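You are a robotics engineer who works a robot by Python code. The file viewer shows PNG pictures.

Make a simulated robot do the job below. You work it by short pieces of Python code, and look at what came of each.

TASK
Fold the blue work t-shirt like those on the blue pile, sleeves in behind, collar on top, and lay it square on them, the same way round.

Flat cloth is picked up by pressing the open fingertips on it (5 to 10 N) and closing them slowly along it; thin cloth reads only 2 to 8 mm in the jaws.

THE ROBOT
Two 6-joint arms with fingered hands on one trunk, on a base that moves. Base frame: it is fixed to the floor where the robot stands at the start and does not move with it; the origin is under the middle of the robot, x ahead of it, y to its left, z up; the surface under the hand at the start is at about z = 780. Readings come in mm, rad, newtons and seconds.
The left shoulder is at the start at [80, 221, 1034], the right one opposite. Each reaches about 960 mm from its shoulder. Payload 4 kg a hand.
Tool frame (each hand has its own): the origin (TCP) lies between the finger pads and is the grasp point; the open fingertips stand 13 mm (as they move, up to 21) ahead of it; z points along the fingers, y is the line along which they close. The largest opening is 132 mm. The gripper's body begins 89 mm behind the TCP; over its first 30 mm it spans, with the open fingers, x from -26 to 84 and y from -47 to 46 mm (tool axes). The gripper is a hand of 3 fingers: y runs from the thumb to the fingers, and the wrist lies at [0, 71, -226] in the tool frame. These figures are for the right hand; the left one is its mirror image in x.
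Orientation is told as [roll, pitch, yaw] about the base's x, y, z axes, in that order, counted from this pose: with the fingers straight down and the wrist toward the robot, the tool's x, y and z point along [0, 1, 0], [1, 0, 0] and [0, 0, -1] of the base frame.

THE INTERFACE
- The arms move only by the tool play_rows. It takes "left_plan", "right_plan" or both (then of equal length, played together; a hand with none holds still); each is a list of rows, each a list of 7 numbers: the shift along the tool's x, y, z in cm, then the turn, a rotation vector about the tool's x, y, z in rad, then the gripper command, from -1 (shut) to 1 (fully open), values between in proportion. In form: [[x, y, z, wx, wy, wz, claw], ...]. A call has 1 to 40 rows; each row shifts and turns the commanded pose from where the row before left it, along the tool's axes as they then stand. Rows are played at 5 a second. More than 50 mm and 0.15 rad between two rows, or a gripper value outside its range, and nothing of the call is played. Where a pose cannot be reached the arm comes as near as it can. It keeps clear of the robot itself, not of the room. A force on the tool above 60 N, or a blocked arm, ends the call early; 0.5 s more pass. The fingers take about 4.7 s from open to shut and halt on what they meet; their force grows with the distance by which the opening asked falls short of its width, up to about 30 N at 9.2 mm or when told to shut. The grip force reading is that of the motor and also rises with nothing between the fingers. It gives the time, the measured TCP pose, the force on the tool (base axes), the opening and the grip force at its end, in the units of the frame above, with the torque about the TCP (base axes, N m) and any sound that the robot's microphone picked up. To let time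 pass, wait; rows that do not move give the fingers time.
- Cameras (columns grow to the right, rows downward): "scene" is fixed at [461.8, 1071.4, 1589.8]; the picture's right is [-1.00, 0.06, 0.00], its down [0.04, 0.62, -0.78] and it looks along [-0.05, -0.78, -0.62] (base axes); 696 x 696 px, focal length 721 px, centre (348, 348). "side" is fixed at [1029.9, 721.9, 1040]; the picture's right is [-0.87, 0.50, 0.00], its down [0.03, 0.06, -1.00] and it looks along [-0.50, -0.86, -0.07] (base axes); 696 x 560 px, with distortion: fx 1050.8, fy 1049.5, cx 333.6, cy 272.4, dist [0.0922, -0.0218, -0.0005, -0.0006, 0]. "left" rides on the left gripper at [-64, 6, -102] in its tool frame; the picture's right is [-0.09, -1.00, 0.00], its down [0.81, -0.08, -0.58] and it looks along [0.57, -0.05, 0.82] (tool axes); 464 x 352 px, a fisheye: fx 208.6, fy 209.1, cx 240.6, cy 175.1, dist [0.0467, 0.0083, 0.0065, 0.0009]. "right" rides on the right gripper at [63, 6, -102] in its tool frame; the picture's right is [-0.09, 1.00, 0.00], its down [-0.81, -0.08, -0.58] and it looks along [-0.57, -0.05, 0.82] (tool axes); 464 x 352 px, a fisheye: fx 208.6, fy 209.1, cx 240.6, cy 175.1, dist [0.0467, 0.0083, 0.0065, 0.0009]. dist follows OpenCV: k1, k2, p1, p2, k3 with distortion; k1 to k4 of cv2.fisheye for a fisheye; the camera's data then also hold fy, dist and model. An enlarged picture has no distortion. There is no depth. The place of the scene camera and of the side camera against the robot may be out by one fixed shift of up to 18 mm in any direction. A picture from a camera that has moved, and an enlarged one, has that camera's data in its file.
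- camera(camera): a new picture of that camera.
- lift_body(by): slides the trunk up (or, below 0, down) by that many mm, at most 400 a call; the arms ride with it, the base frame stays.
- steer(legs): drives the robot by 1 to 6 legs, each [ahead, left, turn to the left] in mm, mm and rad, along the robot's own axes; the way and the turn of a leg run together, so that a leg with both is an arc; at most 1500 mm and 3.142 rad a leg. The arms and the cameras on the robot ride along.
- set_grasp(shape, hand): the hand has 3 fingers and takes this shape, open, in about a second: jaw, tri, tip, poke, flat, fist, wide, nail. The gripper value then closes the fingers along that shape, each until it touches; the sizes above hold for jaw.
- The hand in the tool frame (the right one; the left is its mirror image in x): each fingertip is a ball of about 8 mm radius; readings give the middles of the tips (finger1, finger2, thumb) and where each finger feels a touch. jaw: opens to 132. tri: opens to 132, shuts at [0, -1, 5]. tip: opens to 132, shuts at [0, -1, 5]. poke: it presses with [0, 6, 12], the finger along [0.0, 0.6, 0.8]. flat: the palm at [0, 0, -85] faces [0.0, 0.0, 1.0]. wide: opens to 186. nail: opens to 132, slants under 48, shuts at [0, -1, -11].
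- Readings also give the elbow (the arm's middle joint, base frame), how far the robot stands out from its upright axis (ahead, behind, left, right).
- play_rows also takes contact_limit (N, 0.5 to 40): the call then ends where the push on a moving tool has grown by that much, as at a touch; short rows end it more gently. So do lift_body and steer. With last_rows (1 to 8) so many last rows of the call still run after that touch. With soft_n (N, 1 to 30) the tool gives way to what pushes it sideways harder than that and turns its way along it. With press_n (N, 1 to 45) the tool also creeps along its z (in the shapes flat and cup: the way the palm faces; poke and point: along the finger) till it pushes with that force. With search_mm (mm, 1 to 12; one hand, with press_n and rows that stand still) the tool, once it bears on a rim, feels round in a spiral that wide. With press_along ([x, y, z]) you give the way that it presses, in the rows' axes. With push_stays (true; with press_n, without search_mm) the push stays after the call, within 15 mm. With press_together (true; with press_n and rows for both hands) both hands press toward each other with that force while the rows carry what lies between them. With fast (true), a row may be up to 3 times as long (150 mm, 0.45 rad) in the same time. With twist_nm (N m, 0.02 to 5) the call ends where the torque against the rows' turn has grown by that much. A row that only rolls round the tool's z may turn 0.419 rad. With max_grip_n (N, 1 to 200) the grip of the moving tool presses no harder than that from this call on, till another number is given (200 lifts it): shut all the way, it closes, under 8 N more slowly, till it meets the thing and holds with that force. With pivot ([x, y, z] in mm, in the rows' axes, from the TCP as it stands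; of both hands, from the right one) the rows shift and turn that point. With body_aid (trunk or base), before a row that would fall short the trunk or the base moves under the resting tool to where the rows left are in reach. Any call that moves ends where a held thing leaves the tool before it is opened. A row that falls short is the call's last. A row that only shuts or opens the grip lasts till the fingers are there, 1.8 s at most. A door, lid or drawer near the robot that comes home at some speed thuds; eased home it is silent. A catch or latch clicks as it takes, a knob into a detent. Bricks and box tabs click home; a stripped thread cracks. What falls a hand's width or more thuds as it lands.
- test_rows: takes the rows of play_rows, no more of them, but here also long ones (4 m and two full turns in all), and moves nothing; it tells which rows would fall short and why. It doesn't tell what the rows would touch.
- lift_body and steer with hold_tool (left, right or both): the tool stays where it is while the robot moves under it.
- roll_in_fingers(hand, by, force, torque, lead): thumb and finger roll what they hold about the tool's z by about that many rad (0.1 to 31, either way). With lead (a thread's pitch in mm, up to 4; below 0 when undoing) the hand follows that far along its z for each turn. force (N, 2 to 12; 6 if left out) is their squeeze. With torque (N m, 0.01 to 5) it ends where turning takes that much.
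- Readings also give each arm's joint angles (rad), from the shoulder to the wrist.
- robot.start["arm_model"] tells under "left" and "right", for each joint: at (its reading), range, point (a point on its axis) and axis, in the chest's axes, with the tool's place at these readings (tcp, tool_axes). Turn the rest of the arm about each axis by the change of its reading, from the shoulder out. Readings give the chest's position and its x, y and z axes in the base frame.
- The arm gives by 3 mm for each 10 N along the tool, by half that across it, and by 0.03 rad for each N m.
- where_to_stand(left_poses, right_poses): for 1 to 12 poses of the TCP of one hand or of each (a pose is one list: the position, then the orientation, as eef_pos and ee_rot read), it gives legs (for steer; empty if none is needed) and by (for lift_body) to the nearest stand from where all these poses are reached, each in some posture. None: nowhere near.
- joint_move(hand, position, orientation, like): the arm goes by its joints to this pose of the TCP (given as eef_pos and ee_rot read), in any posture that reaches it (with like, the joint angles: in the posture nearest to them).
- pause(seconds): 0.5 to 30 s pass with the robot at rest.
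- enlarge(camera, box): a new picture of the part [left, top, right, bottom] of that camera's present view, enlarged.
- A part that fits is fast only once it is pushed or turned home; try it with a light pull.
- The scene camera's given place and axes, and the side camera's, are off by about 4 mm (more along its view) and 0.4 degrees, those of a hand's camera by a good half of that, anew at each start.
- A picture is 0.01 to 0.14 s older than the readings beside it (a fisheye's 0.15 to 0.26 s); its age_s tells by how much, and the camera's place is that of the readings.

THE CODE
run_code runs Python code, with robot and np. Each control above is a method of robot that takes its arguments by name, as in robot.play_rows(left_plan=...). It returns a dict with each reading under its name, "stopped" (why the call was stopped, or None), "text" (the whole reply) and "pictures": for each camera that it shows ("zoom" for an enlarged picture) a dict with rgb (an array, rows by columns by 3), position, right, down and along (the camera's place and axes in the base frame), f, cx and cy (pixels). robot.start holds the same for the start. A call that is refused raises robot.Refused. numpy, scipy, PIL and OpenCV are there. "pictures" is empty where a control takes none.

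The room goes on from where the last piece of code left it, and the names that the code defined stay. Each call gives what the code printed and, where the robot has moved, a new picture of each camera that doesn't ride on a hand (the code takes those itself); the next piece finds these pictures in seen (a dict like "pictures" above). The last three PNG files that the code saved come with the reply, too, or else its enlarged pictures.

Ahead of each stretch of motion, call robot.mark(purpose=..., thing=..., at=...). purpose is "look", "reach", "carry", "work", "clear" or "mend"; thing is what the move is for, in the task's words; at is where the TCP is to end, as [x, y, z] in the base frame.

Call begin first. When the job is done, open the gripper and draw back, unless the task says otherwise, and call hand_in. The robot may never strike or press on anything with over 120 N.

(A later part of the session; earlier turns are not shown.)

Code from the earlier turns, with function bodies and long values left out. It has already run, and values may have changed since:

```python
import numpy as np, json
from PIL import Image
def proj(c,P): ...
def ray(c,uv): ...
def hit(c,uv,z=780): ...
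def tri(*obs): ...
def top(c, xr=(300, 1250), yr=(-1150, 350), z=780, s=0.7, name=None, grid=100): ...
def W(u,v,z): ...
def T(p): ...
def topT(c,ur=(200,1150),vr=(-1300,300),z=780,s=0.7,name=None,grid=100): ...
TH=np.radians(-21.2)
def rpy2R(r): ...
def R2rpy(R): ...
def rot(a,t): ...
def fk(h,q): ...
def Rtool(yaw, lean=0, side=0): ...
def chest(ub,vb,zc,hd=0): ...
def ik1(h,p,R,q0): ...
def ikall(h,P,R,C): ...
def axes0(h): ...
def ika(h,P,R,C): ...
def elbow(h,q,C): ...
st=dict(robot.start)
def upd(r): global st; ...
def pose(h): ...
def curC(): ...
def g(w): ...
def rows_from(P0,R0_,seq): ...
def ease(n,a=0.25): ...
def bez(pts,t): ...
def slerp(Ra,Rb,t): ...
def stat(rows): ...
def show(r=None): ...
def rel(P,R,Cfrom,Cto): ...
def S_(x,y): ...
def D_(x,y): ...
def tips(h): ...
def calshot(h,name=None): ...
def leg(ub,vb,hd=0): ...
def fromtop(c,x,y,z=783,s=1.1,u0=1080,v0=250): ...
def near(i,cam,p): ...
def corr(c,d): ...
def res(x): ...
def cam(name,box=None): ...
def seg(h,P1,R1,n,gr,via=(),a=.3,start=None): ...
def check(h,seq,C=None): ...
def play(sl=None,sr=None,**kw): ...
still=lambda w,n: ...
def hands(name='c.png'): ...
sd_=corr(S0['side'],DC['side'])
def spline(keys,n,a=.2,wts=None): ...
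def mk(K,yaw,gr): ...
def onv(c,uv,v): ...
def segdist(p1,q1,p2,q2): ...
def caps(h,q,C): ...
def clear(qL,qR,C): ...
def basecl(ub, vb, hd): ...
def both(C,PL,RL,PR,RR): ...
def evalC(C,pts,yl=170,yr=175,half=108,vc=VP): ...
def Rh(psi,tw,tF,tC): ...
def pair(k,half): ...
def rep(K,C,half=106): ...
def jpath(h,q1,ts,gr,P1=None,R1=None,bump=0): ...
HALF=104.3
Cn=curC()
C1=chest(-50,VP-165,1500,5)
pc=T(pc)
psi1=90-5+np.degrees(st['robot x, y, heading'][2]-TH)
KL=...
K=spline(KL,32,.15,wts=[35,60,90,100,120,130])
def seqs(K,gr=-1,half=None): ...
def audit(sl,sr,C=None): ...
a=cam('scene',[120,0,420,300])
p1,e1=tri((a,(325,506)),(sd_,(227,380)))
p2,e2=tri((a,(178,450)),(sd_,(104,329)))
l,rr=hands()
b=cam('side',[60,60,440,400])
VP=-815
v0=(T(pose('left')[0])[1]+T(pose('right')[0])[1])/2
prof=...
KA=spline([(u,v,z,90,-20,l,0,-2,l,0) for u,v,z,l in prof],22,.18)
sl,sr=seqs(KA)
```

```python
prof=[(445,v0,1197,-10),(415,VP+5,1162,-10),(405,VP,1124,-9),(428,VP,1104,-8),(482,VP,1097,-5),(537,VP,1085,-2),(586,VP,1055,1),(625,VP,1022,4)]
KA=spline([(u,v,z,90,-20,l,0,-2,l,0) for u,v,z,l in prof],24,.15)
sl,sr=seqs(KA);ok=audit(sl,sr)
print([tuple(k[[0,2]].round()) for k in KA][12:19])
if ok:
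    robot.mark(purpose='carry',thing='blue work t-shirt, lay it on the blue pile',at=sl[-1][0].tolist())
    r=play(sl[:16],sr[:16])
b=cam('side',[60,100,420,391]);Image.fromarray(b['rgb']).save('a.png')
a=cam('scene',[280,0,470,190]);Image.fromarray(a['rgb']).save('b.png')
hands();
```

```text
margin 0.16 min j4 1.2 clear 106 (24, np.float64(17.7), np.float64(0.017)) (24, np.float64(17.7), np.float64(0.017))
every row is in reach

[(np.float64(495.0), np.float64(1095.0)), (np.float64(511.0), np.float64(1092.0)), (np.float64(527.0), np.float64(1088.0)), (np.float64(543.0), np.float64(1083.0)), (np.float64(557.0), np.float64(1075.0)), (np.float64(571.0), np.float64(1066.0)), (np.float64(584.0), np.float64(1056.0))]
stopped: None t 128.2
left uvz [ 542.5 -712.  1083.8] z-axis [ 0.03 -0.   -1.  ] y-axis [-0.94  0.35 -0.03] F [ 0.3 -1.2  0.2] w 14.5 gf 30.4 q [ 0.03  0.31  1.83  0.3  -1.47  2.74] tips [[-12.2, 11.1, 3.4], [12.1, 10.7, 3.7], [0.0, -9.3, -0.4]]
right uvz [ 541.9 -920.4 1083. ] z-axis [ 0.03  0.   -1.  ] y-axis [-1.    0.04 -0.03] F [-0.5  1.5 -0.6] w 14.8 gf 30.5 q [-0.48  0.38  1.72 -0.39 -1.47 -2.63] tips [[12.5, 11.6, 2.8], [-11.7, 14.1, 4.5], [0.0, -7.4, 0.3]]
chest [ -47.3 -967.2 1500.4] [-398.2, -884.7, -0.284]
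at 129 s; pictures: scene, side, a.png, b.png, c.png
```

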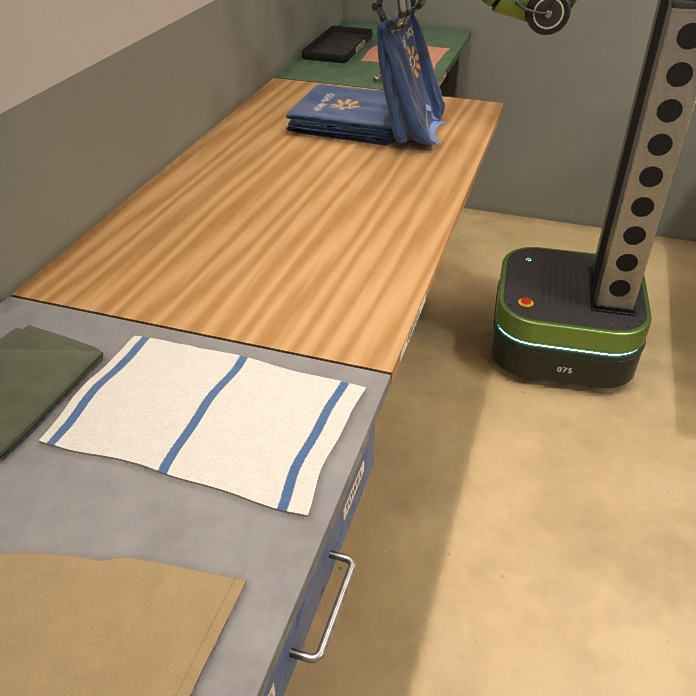

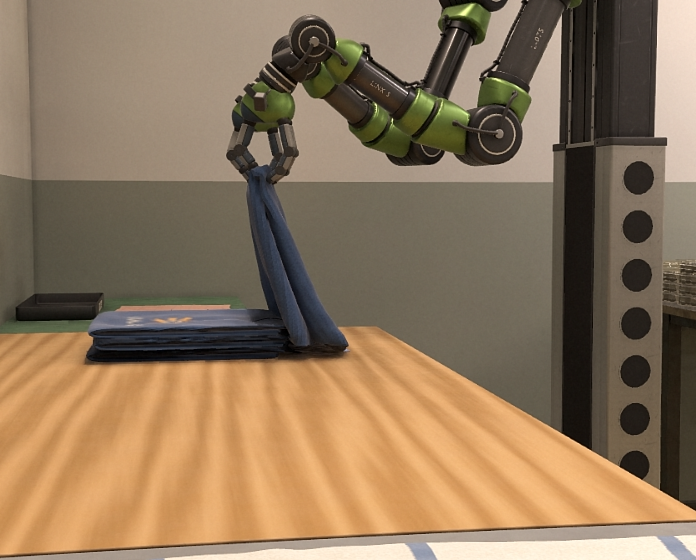

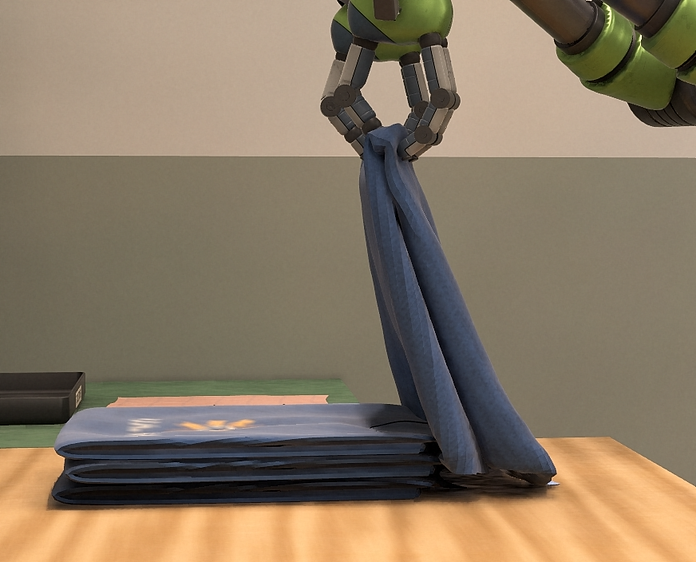

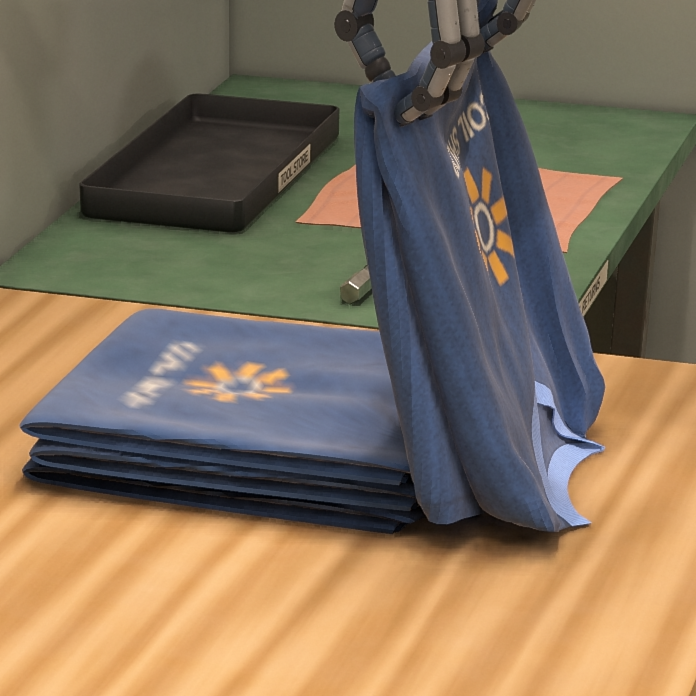

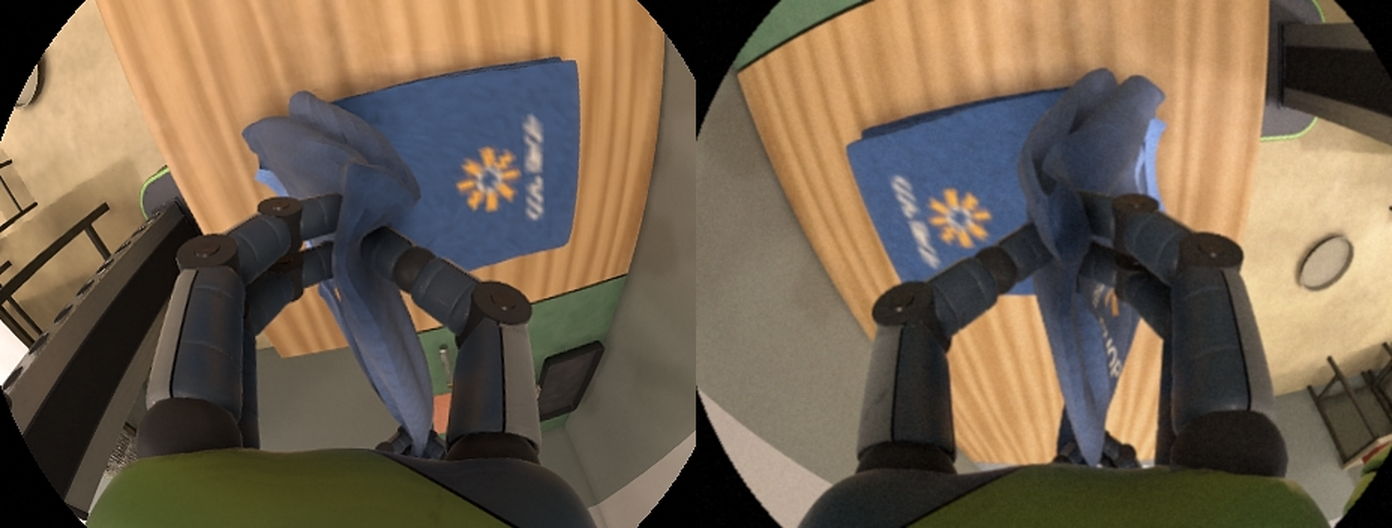

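```python
prof=[(542,VP,1083,-2),(590,VP,1065,1),(630,VP,1035,3),(665,VP,1000,6)]
KA=spline([(u,v,z,90,-20,l,0,-2,l,0) for u,v,z,l in prof],11,.25)
sl,sr=seqs(KA);ok=audit(sl,sr)
if ok:
    robot.mark(purpose='carry',thing='blue work t-shirt, lay it on the blue pile',at=sl[-1][0].tolist())
    r=play(sl,sr)
b=cam('side',[60,130,400,404]);Image.fromarray(b['rgb']).save('a.png')
a=cam('scene',[275,0,465,190]);Image.fromarray(a['rgb']).save('b.png')
hands();
for ub in (250,275):
  C2=chest(ub,VP-150,1500,5);print(ub)
  rep([(u,VP,z,90,-20,l,0,-2,l,0) for u,z,l in [(665,1000,6),(760,912,20),(815,868,28),(815,868,34),(850,885,20)]],C2,HALF)
```

```text
margin 0.26 min j4 0.88 clear 106 (11, np.float64(18.4), np.float64(0.018)) (11, np.float64(18.4), np.float64(0.018))
every row is in reach

stopped: None t 131.8
left uvz [ 665.  -710.1  998.7] z-axis [-0.1  -0.   -0.99] y-axis [-0.93  0.34  0.1 ] F [ 0.6 -0.4  0.2] w 14.2 gf 30.0 q [ 0.    0.69  0.99  0.29 -1.15  2.67] tips [[-12.2, 11.1, 3.4], [12.1, 10.7, 3.7], [0.0, -9.3, -0.4]]
right uvz [ 665.7 -918.8  999.4] z-axis [-0.11 -0.   -0.99] y-axis [-0.99  0.04  0.11] F [-1.2  1.1  0.1] w 14.8 gf 30.3 q [-0.35  0.75  0.88 -0.29 -1.11 -2.61] tips [[11.5, 12.5, 3.6], [-11.7, 14.1, 4.5], [0.0, -7.4, 0.3]]
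chest [ -46.3 -967.  1500.4] [-398.2, -884.7, -0.284]
250
[ 665 -815 1000   90] (array([ 0.07, -0.13,  2.12,  0.31, -1.48,  2.7 ]), array([-0.68,  0.03,  1.96, -0.42, -1.55, -2.43]), 0.3, 107)
[ 760 -815  912   90] (array([ 0.02,  0.23,  1.45,  0.26, -1.4 ,  2.72]), array([-0.46,  0.32,  1.34, -0.21, -1.37, -2.55]), 0.28, 107)
[ 815 -815  868   90] (array([ 0.  ,  0.54,  0.84,  0.25, -1.23,  2.69]), array([-0.38,  0.63,  0.7 , -0.13, -1.15, -2.6 ]), 0.31, 107)
[ 815 -815  868   90] (array([ 0.  ,  0.68,  0.58,  0.24, -1.21,  2.69]), array([-0.37,  0.83,  0.29, -0.08, -1.04, -2.62]), 0.25, 107)
[ 850 -815  885   90] (array([ 0.  ,  0.53,  0.93,  0.27, -1.17,  2.67]), array([-0.38,  0.6 ,  0.81, -0.2 , -1.11, -2.58]), 0.33, 107)
275
[ 665 -815 1000   90] (array([ 0.09, -0.19,  2.19,  0.31, -1.48,  2.68]), array([-0.73, -0.02,  2.02, -0.44, -1.58, -2.39]), 0.32, 107)
[ 760 -815  912   90] (array([ 0.03,  0.17,  1.54,  0.26, -1.42,  2.72]), array([-0.49,  0.26,  1.43, -0.21, -1.4 , -2.53]), 0.28, 107)
[ 815 -815  868   90] (array([ 0.01,  0.45,  1.  ,  0.25, -1.3 ,  2.7 ]), array([-0.4 ,  0.52,  0.88, -0.13, -1.23, -2.59]), 0.3, 107)
[ 815 -815  868   90] (array([ 0.  ,  0.55,  0.81,  0.24, -1.31,  2.71]), array([-0.38,  0.63,  0.67, -0.07, -1.22, -2.62]), 0.29, 107)
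[ 850 -815  885   90] (array([ 0.01,  0.44,  1.07,  0.27, -1.23,  2.68]), array([-0.4 ,  0.51,  0.96, -0.2 , -1.18, -2.57]), 0.32, 107)
at 132 s; pictures: scene, side, a.png, b.png, c.png
```

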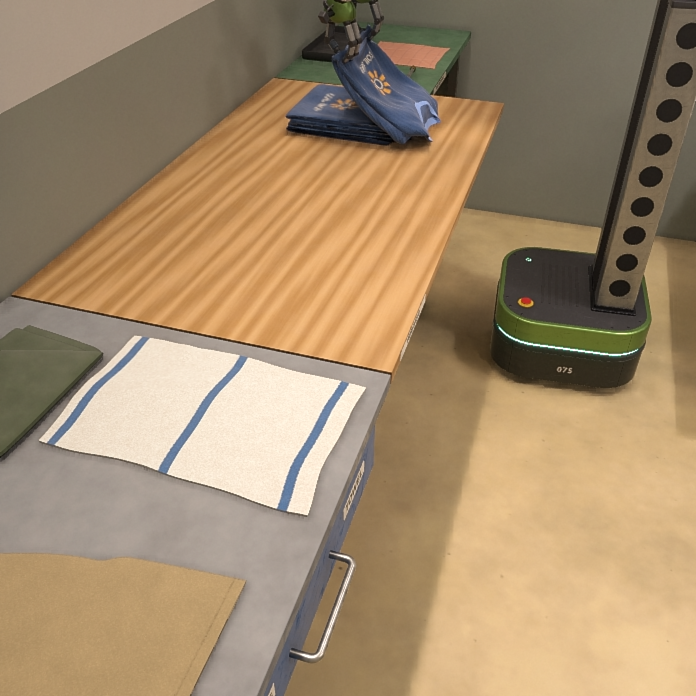

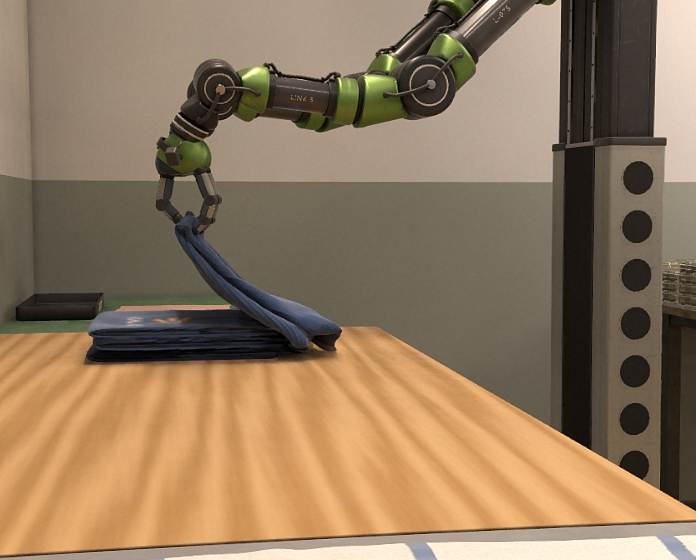

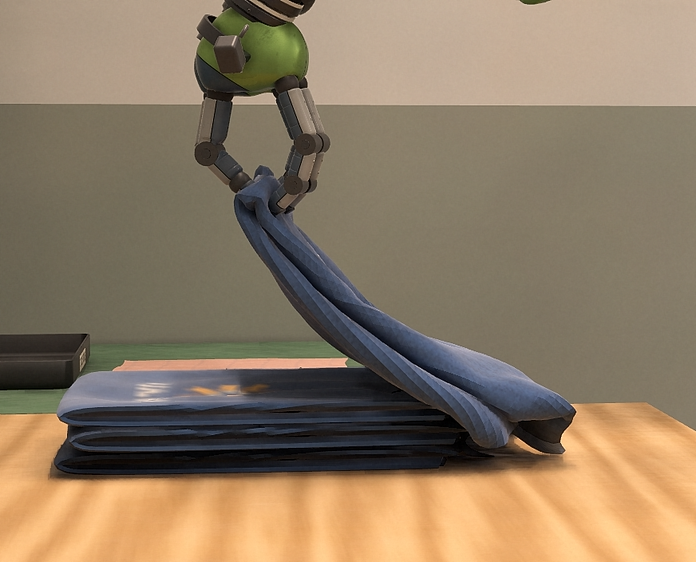

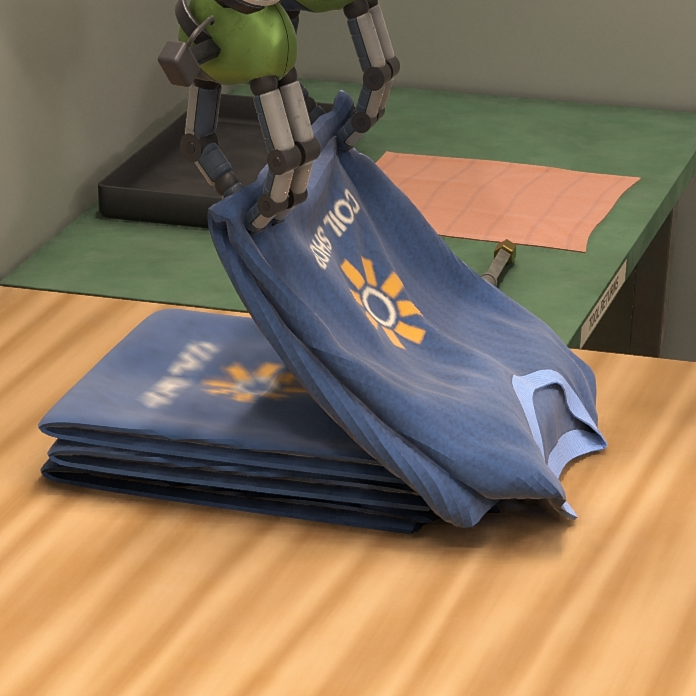

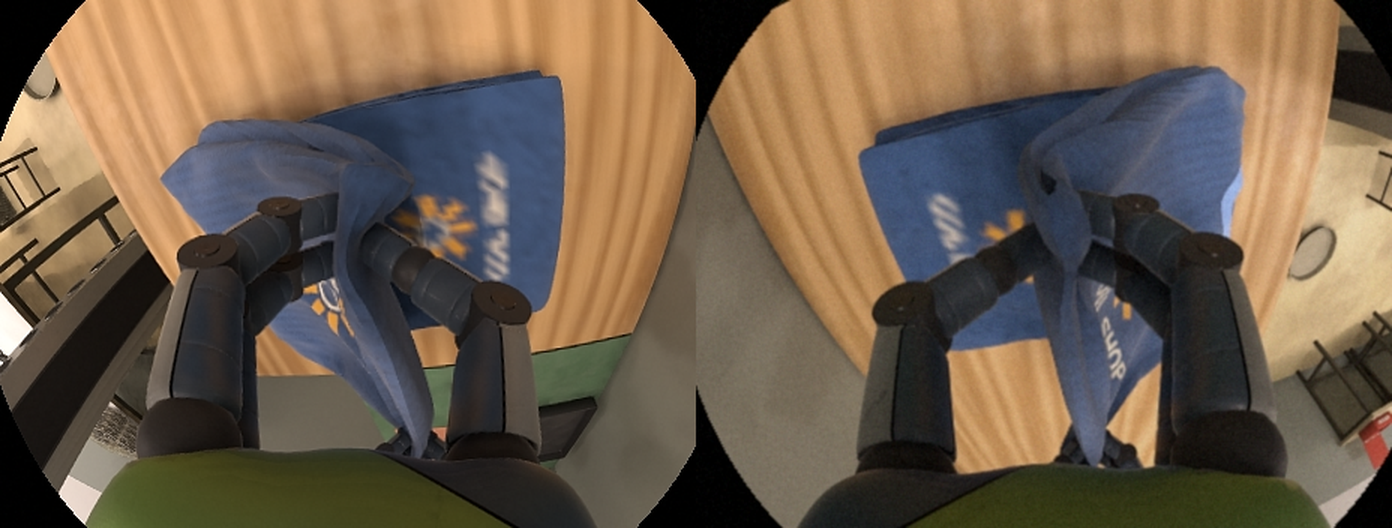

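```python
for ub,dv,zc in ((205,-135,1420),(205,-135,1390),(205,-150,1390)):
  C2=chest(ub,VP+dv,zc,5);print(ub,dv,zc)
  rep([(u,VP,z,90,-20,l,0,-2,l,0) for u,z,l in [(665,1000,6),(760,912,20),(815,866,34),(850,880,24)]],C2,HALF)
```

```text
205 -135 1420
[ 665 -815 1000   90] (array([ 0.01,  0.08,  2.16,  0.28, -1.69,  2.82]), array([-0.57,  0.18,  2.03, -0.37, -1.72, -2.6 ]), 0.19, 106)
[ 760 -815  912   90] (array([-0.02,  0.38,  1.48,  0.24, -1.56,  2.8 ]), array([-0.4 ,  0.42,  1.41, -0.18, -1.53, -2.65]), 0.2, 107)
[ 815 -815  866   90] (array([-0.03,  0.78,  0.63,  0.23, -1.36,  2.76]), array([-0.31,  0.82,  0.56, -0.07, -1.29, -2.7 ]), 0.24, 107)
[ 850 -815  880   90] (array([-0.03,  0.73,  0.8 ,  0.25, -1.3 ,  2.74]), array([-0.32,  0.76,  0.74, -0.14, -1.26, -2.68]), 0.26, 107)
205 -135 1390
[ 665 -815 1000   90] (array([ 0.01,  0.13,  2.2 ,  0.28, -1.78,  2.84]), array([-0.57,  0.22,  2.08, -0.38, -1.8 , -2.63]), 0.16, 106)
[ 760 -815  912   90] (array([-0.02,  0.39,  1.54,  0.24, -1.63,  2.82]), array([-0.4 ,  0.44,  1.48, -0.18, -1.61, -2.66]), 0.19, 107)
[ 815 -815  866   90] (array([-0.03,  0.75,  0.78,  0.23, -1.47,  2.79]), array([-0.31,  0.78,  0.73, -0.06, -1.42, -2.71]), 0.21, 107)
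[ 850 -815  880   90] (array([-0.03,  0.72,  0.91,  0.24, -1.39,  2.77]), array([-0.32,  0.74,  0.86, -0.13, -1.36, -2.7 ]), 0.23, 107)
205 -150 1390
[ 665 -815 1000   90] (array([ 0.05,  0.13,  2.19,  0.3 , -1.79,  2.81]), array([-0.6 ,  0.24,  2.05, -0.39, -1.8 , -2.61]), 0.19, 106)
[ 760 -815  912   90] (array([ 0.01,  0.4 ,  1.54,  0.25, -1.64,  2.79]), array([-0.42,  0.46,  1.45, -0.19, -1.61, -2.64]), 0.21, 106)
[ 815 -815  866   90] (array([-0.01,  0.75,  0.77,  0.23, -1.47,  2.76]), array([-0.33,  0.81,  0.67, -0.07, -1.39, -2.68]), 0.24, 107)
[ 850 -815  880   90] (array([-0.  ,  0.72,  0.9 ,  0.25, -1.4 ,  2.74]), array([-0.34,  0.77,  0.81, -0.14, -1.34, -2.67]), 0.26, 107)
at 132 s; pictures: none, as the robot has not moved
```

```python
robot.mark(purpose='carry',thing='blue work t-shirt, lay it on the blue pile',at=W(813,VP+104,868).tolist())
L=leg(205,VP-142,5);L[2]=0.0;print(L)
r=upd(robot.steer(legs=[L],hold_tool='both'));show(r)
if r['stopped'] is None:
    r=upd(robot.lift_body(by=-110,hold_tool='both'));show(r)
b=cam('side',[60,130,400,404]);Image.fromarray(b['rgb']).save('a.png')
hands();
```

```text
[256.3839823339945, -10.398080053335667, 0.0]
stopped: stopped in leg 1: the robot was blocked (the scanner: something stands in the base's way); the commanded pose is now the measured one t 140.1
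left uvz [ 671.5 -713.1  998.9] z-axis [-0.1   0.   -0.99] y-axis [-0.93  0.35  0.1 ] F [ 0.9 -0.9 -0.1] w 14.2 gf 29.9 q [ 0.03  0.04  1.95  0.28 -1.45  2.73] tips [[-12.2, 11.1, 3.4], [12.1, 10.7, 3.7], [0.0, -9.3, -0.4]]
right uvz [ 670.9 -922.7  999.8] z-axis [-0.11 -0.   -0.99] y-axis [-0.99  0.04  0.11] F [-1.1  1.6  0.2] w 14.8 gf 29.7 q [-0.56  0.14  1.83 -0.37 -1.5  -2.52] tips [[11.5, 12.5, 3.6], [-11.7, 14.1, 4.5], [0.0, -7.4, 0.3]]
chest [ 190.1 -957.  1500.4] [-175.5, -961.6, -0.284]
at 140 s; pictures: scene, side, a.png, c.png
```

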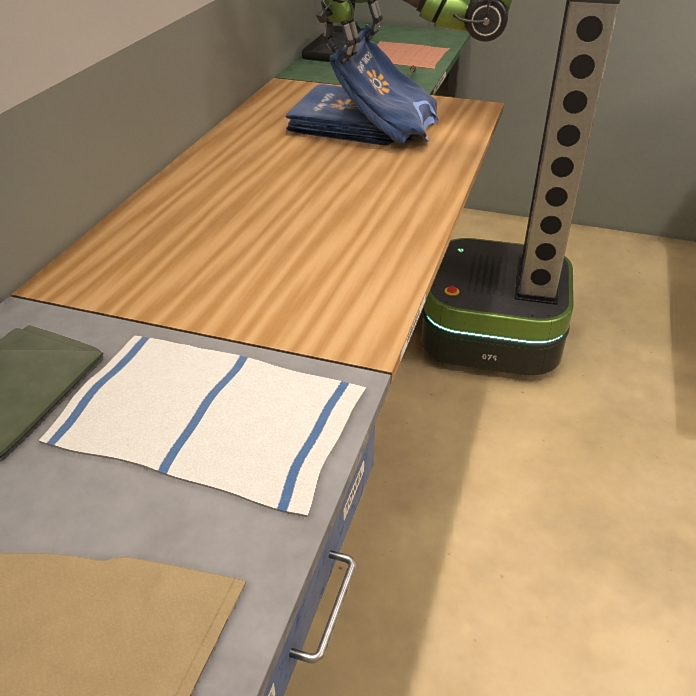

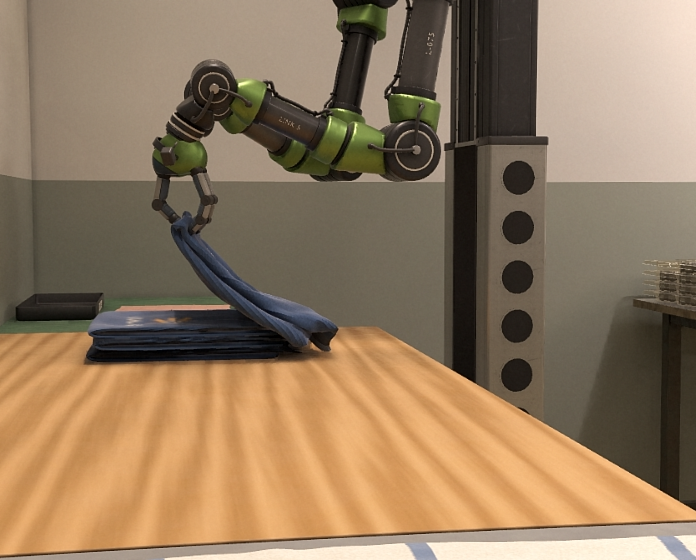

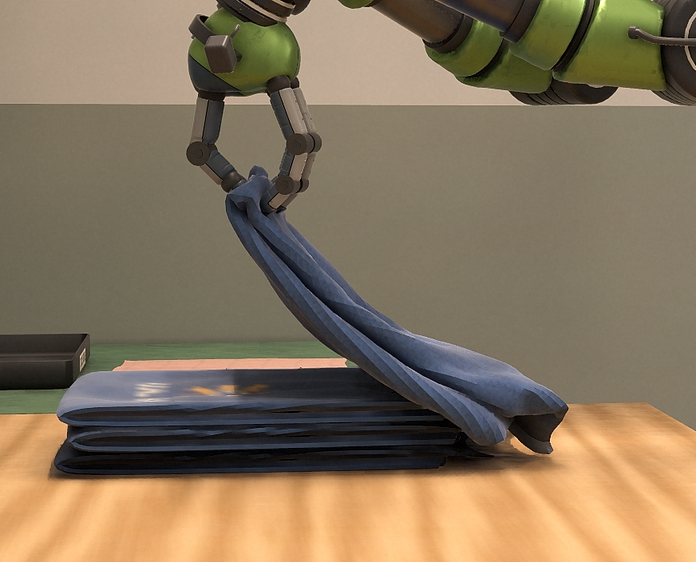

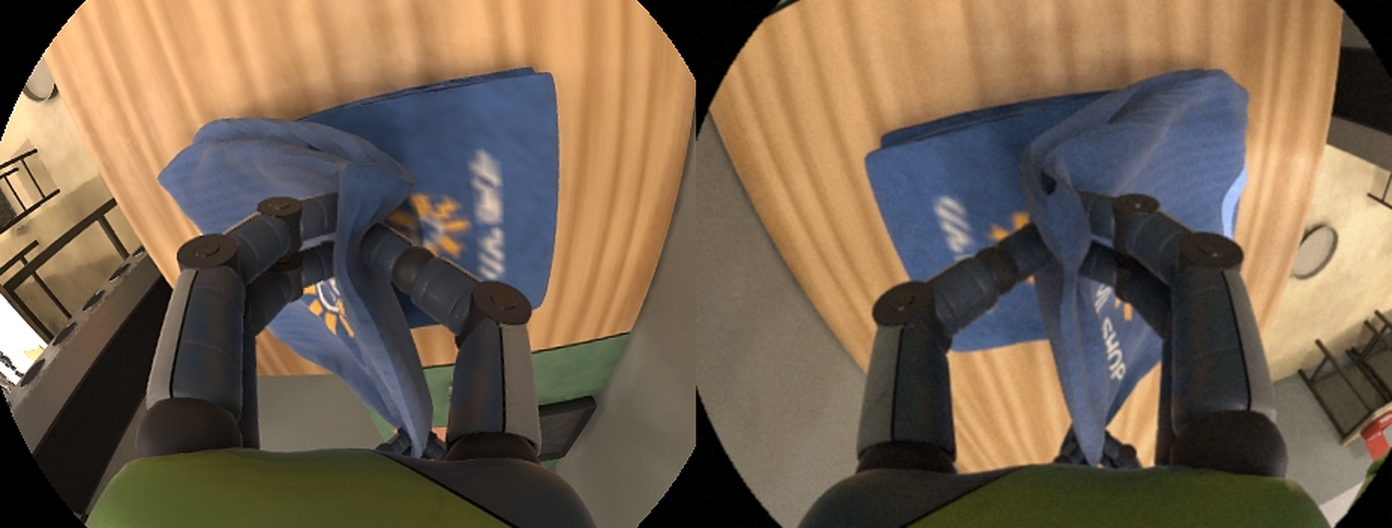

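```python
print(r['text'][:300])
C2=chest(190,-957,1370,5)
rep([(u,VP,z,90,-20,l,0,-2,l,0) for u,z,l in [(671,1000,6),(760,912,20),(815,866,34),(850,880,24)]],C2,HALF)
r=upd(robot.lift_body(by=-130,hold_tool='both'));show(r)
l,rr=hands();
Image.fromarray(np.hstack([topT(l,z=833,ur=(380,880),vr=(-1020,-600),s=1.5,grid=50),topT(rr,z=833,ur=(380,880),vr=(-1020,-600),s=1.5,grid=50)])).save('b.png')
```

```text
time_s: 140.1
left_eef_pos: [368.2, -907.7, 998.9]
left_ee_rot: [0.035, -0.098, 2.416]
left_force: [0.5, -1.2, -0.1]
left_moment: [0.07, 0.16, -0.03]
left_grip_width: 14.2
left_gripper_force: 29.9
left_shape: jaw
left_fingertips: [[-12.2, 11.1, 3.4], [12.1, 10.7, 3.7], [0.0, -9.3, -0.4]]
left_joint 
[ 671 -815 1000   90] (array([ 0.03,  0.21,  2.16,  0.29, -1.82,  2.85]), array([-0.56,  0.3 ,  2.03, -0.38, -1.83, -2.65]), 0.16, 106)
[ 760 -815  912   90] (array([-0.01,  0.45,  1.52,  0.25, -1.66,  2.81]), array([-0.39,  0.5 ,  1.44, -0.18, -1.64, -2.67]), 0.19, 106)
[ 815 -815  866   90] (array([-0.02,  0.81,  0.72,  0.23, -1.48,  2.78]), array([-0.31,  0.85,  0.65, -0.06, -1.41, -2.71]), 0.22, 107)
[ 850 -815  880   90] (array([-0.02,  0.78,  0.86,  0.24, -1.4 ,  2.76]), array([-0.32,  0.81,  0.79, -0.13, -1.36, -2.69]), 0.24, 106)
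stopped: None t 142.6
left uvz [ 671.  -713.4  999.2] z-axis [-0.1   0.   -0.99] y-axis [-0.93  0.35  0.1 ] F [ 0.3 -1.1  0.5] w 14.2 gf 29.5 q [ 0.03  0.21  2.17  0.29 -1.82  2.84] tips [[-12.2, 11.1, 3.4], [12.1, 10.7, 3.7], [0.0, -9.3, -0.4]]
right uvz [ 671.1 -922.8 1000.5] z-axis [-0.11 -0.   -0.99] y-axis [-0.99  0.05  0.11] F [-0.5  1.4 -0.1] w 14.8 gf 29.8 q [-0.56  0.3   2.03 -0.38 -1.84 -2.65] tips [[11.5, 12.5, 3.6], [-11.7, 14.1, 4.5], [0.0, -7.4, 0.3]]
chest [ 190.1 -956.9 1370.4] [-175.5, -961.6, -0.284]
at 143 s; pictures: scene, side, c.png, b.png
```

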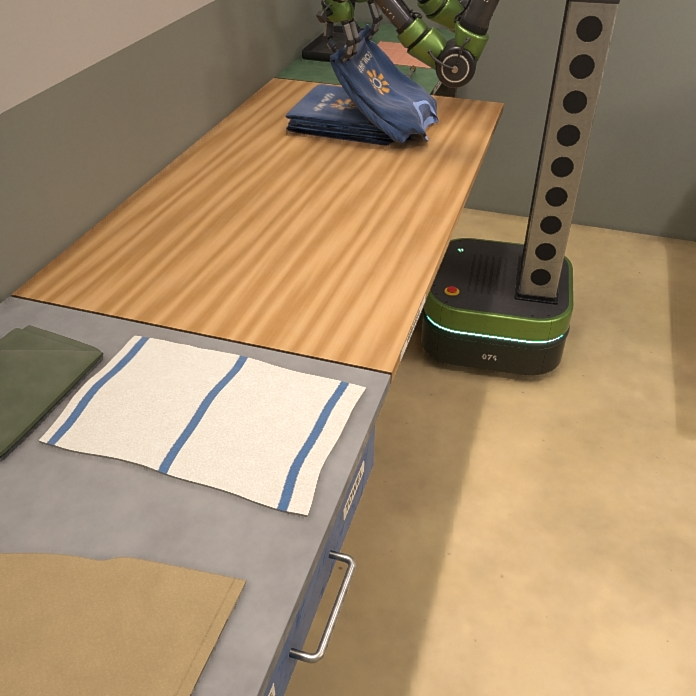

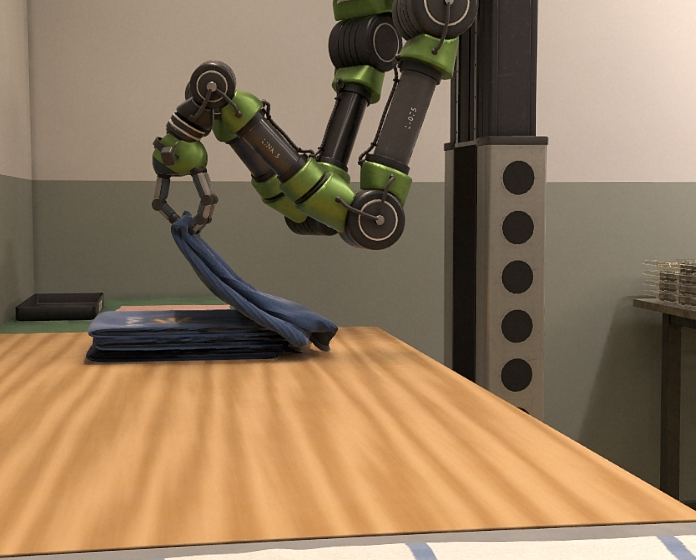

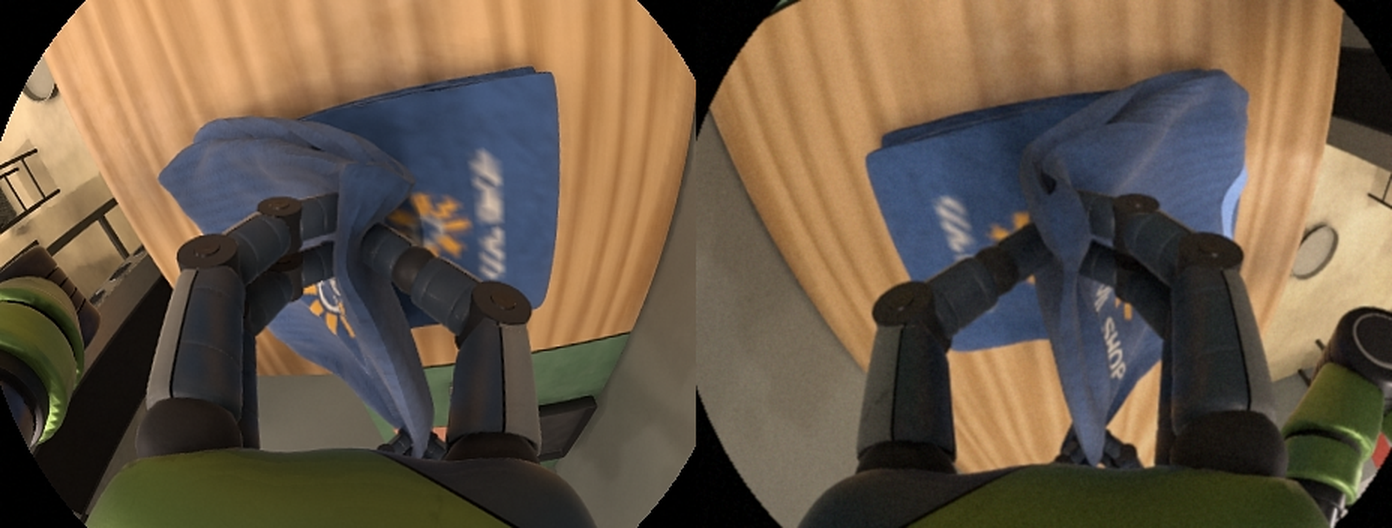

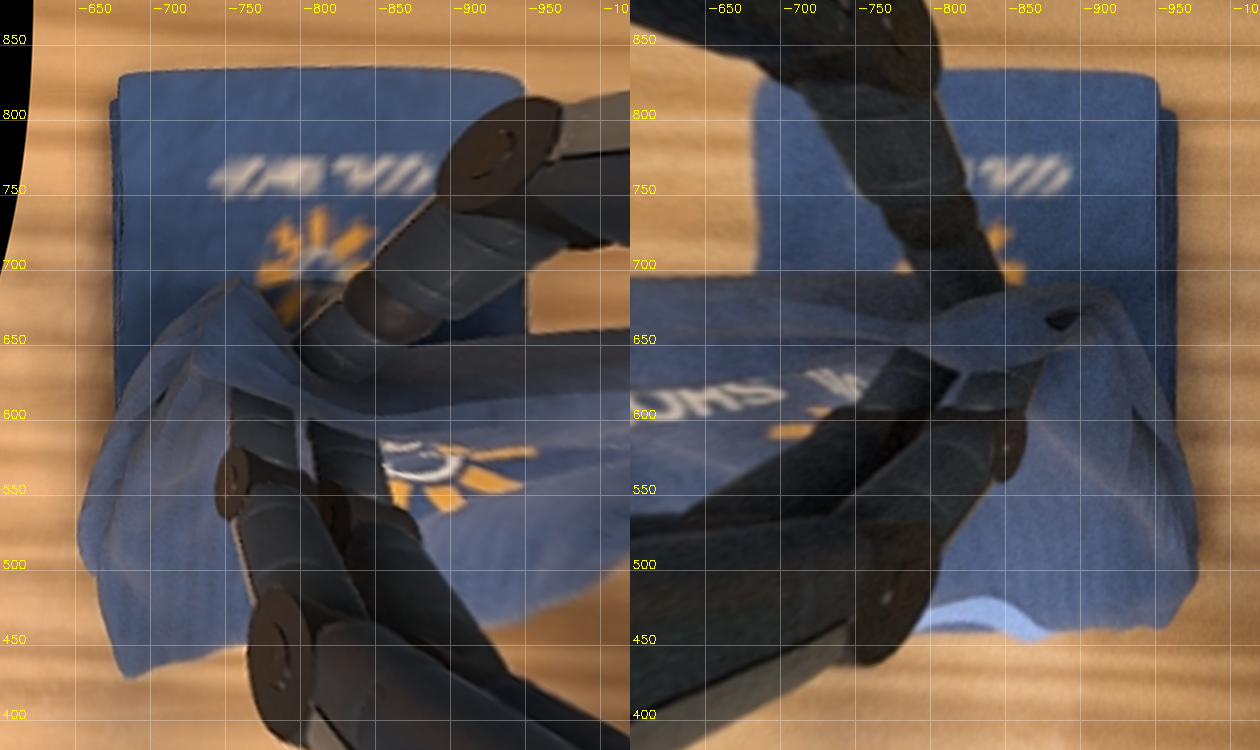

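```python
prof=[(671,-818,1000,6),(720,-817,958,14),(765,-816,912,24),(800,-816,874,32)]
KB=spline([(u,v,z,90,-20,l,0,-2,l,0) for u,v,z,l in prof],14,.25)
sl,sr=seqs(KB);ok=audit(sl,sr)
if ok: r=play(sl,sr)
b=cam('side',[40,200,340,404]);a=cam('scene',[265,20,455,170])
Image.fromarray(np.vstack([b['rgb'],a['rgb']])).save('a.png')
l,rr=hands();
Image.fromarray(np.hstack([topT(l,z=845,ur=(400,900),vr=(-1020,-600),s=1.5,grid=50),topT(rr,z=845,ur=(400,900),vr=(-1020,-600),s=1.5,grid=50)])).save('b.png')
```

```text
margin 0.15 min j4 0.88 clear 106 (14, np.float64(17.1), np.float64(0.048)) (14, np.float64(17.1), np.float64(0.048))
every row is in reach

stopped: None t 146.4
left uvz [ 800.9 -711.7  873.7] z-axis [-0.53  0.   -0.85] y-axis [-0.8   0.34  0.5 ] F [-0.4 -0.3 -0.3] w 13.9 gf 29.9 q [-0.01  0.69  0.98  0.23 -1.57  2.8 ] tips [[-11.0, 12.4, 4.6], [12.0, 11.8, 3.9], [-0.1, -7.6, -1.1]]
right uvz [ 799.9 -919.9  873.3] z-axis [-0.53 -0.   -0.85] y-axis [-0.85  0.03  0.53] F [-1.2  0.7  1.4] w 14.8 gf 29.8 q [-0.34  0.74  0.9  -0.08 -1.51 -2.7 ] tips [[11.5, 12.5, 3.6], [-11.0, 13.9, 5.2], [-0.4, -7.1, -1.1]]
chest [ 191.9 -956.9 1370.6] [-175.5, -961.6, -0.284]
at 147 s; pictures: scene, side, a.png, c.png, b.png
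```

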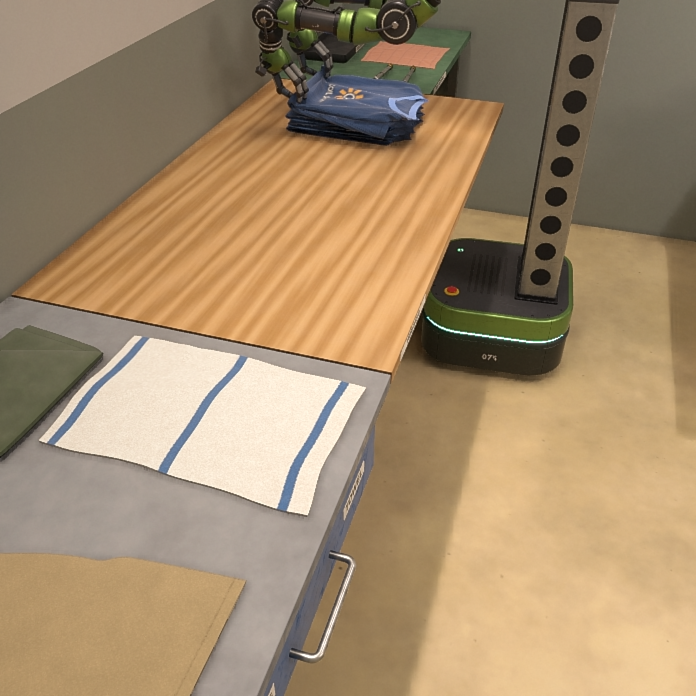

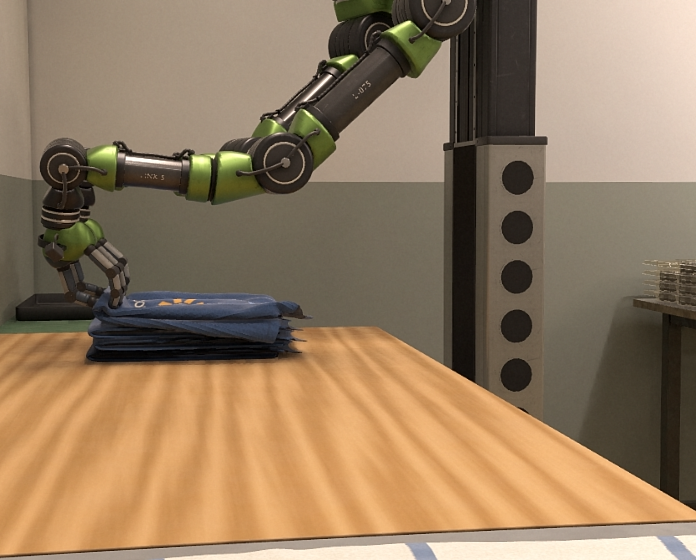

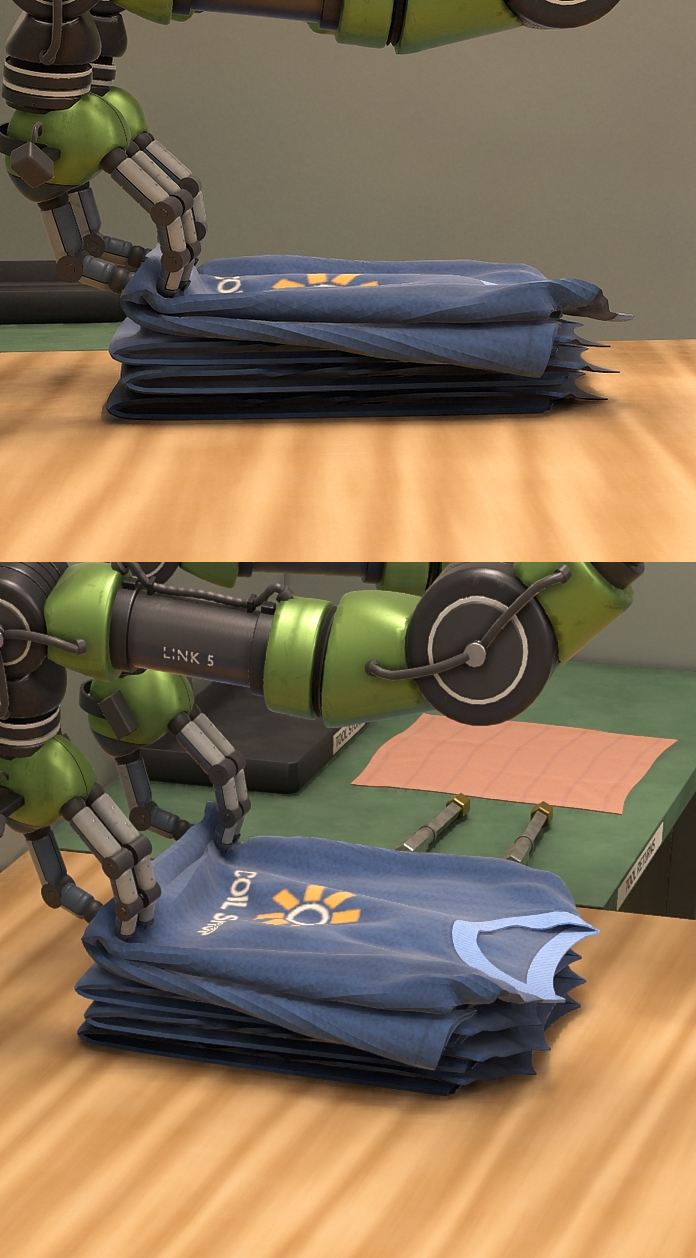

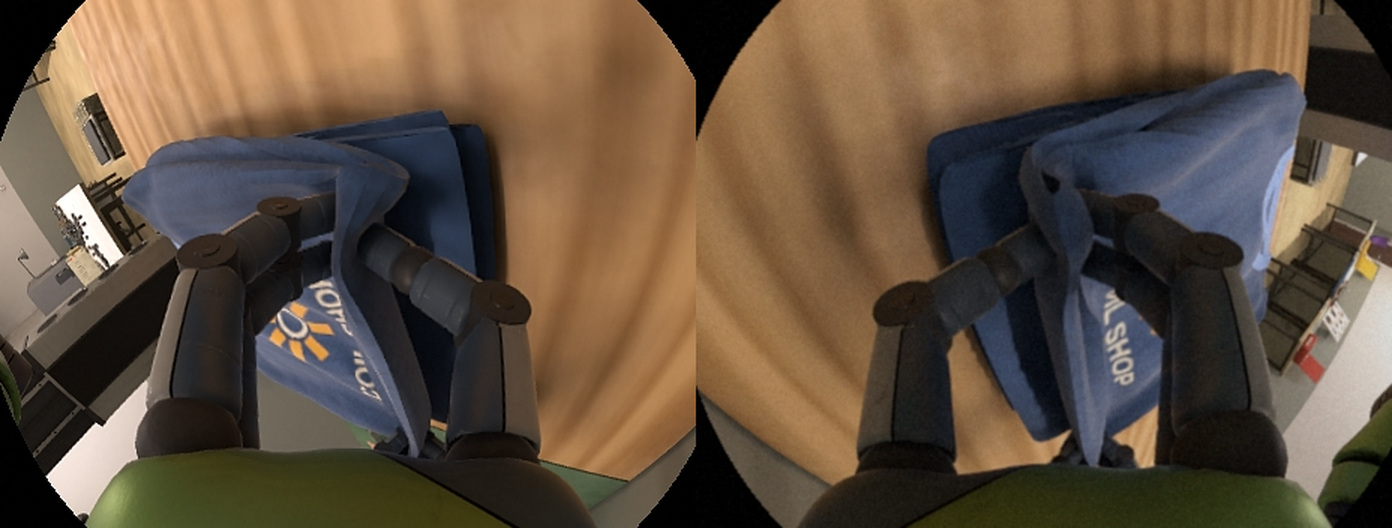

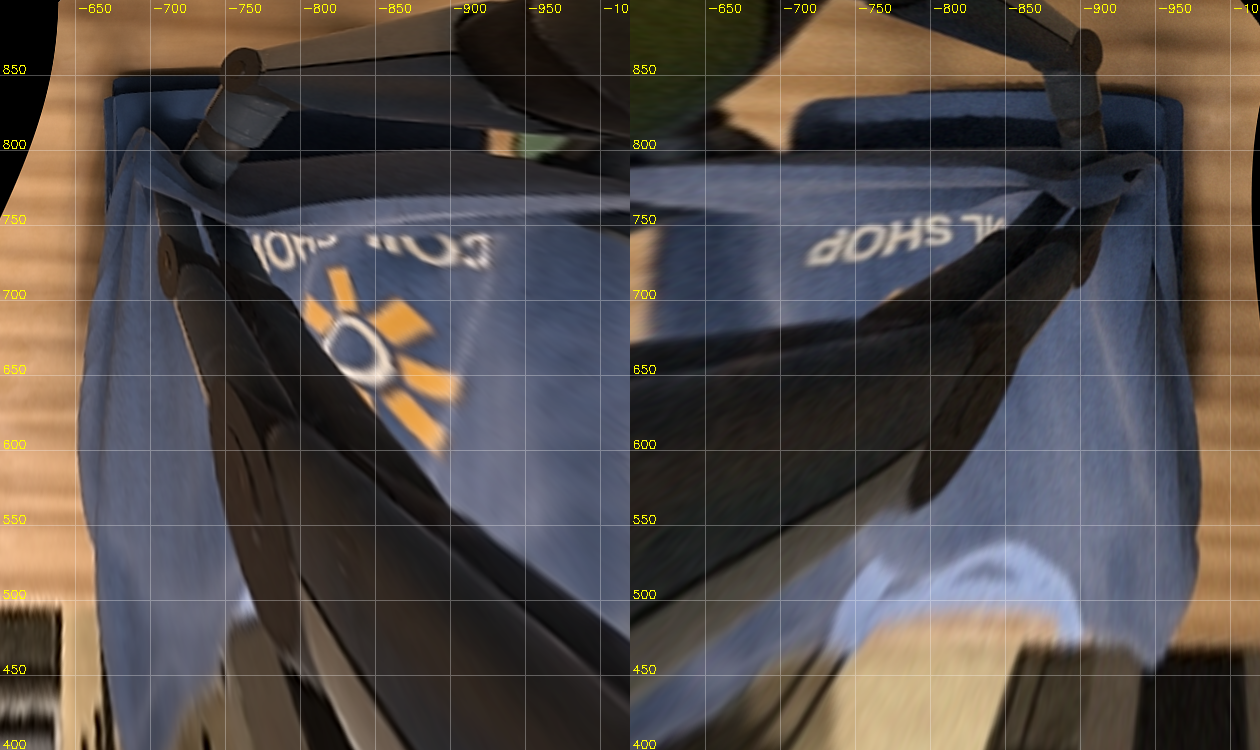

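```python
oy=b['rgb'].shape[0]
for n,pa,pb in [('neck L',(558,1000),(633,317)),('pile neck L',(547,1025),(608,345)),('hem corner low',(443,1069),(547,375)),('fold L',(84,935),(122,298)),('pile fold L',(76,988),(109,348))]:
    p,e=tri((a,(pa[0],pa[1]-oy)),(b,pb));print(n,T(p).round(),round(e[0],1))
print('neck R',T(hit(a,(599,932-oy),850)))
```

```text
neck L [ 459. -729.  844.] 1.2
pile neck L [ 473. -750.  819.] 2.2
hem corner low [ 528. -660.  811.] 0.5
fold L [ 822. -688.  867.] 0.6
pile fold L [ 828. -678.  831.] 2.4
neck R [ 459.61 -864.15  850.  ]
at 147 s; pictures: none, as the robot has not moved
```

```python
K=[(804,871,33),(809,867,35),(811,865,36)]
sl,sr=seqs([(u,-816,z,90,-20,l,0,-2,l,0) for u,z,l in K])
if audit(sl,sr):
    robot.mark(purpose='carry',thing='blue work t-shirt, lay it on the blue pile',at=sl[-1][0].tolist())
    r=play(sl,sr)
    K=[(811,865,36,28),(811,866,36,40),(812,866,36,48),(814,868,35,52),(821,871,33,56),(831,877,29,60),(842,886,24,60),(851,900,19,60),(853,920,14,60),(846,942,9,60),(830,962,5,60),(808,977,2,60),(786,986,0,60),(770,990,0,60),(762,991,0,60)]
    sl,sr=seqs([(u,-816,z,90,-20,l,0,-2,l,0) for u,z,l,w in K],[g(k[3]) for k in K])
    if audit(sl,sr):
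        robot.mark(purpose='clear',thing='blue work t-shirt',at=sl[-1][0].tolist())
        r=play(sl,sr)
b=cam('side',[60,230,330,400]);a=cam('scene',[272,45,442,160])
Image.fromarray(np.vstack([b['rgb'],a['rgb']])).save('a.png')
l,rr=hands();
Image.fromarray(np.hstack([topT(l,z=845,ur=(400,900),vr=(-1020,-600),s=1.5,grid=50),topT(rr,z=845,ur=(400,900),vr=(-1020,-600),s=1.5,grid=50)])).save('b.png')
```

```text
margin 0.21 min j4 0.59 clear 107 (3, np.float64(6.4), np.float64(0.035)) (3, np.float64(6.4), np.float64(0.035))
every row is in reach

stopped: None t 148.2
left uvz [ 810.7 -711.5  865.9] z-axis [-0.59 -0.   -0.81] y-axis [-0.76  0.34  0.56] F [ 0.  -0.3  0.2] w 13.9 gf 29.8 q [-0.01  0.81  0.72  0.22 -1.51  2.79] tips [[-11.0, 12.4, 4.6], [12.0, 11.8, 3.9], [-0.1, -7.6, -1.1]]
right uvz [ 811.8 -920.2  865. ] z-axis [-0.59  0.   -0.81] y-axis [-0.81  0.03  0.59] F [-2.1  0.5  1.5] w 14.8 gf 30.0 q [-0.32  0.89  0.59 -0.04 -1.42 -2.71] tips [[11.5, 12.5, 3.6], [-11.0, 13.9, 5.2], [-0.4, -7.1, -1.1]]
chest [ 192.1 -956.8 1370.6] [-175.5, -961.6, -0.284]
margin 0.2 min j4 0.59 clear 106 (15, np.float64(26.6), np.float64(0.087)) (15, np.float64(26.6), np.float64(0.087))
every row is in reach

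stopped: None t 152.3
left uvz [ 761.7 -710.4  990.8] z-axis [ 0.  0. -1.] y-axis [-0.94  0.34  0.  ] F [ 0.5 -0.1  1.3] w 60.3 gf 0.2 q [ 0.02  0.33  1.93  0.28 -1.61  2.8 ] tips [[-12.1, 37.9, 5.2], [11.9, 38.0, 5.7], [-0.6, -39.9, 4.5]]
right uvz [ 760.8 -920.4  991.3] z-axis [ 0.   -0.01 -1.  ] y-axis [-1.    0.04 -0.  ] F [ 0.3  0.2 -0.2] w 60.0 gf 0.1 q [-0.48  0.4   1.83 -0.38 -1.61 -2.68] tips [[13.5, 38.9, 5.0], [-12.4, 37.8, 4.9], [-0.4, -39.3, 3.9]]
chest [ 190.7 -956.9 1370.6] [-175.5, -961.6, -0.284]
at 152 s; pictures: scene, side, a.png, c.png, b.png
```

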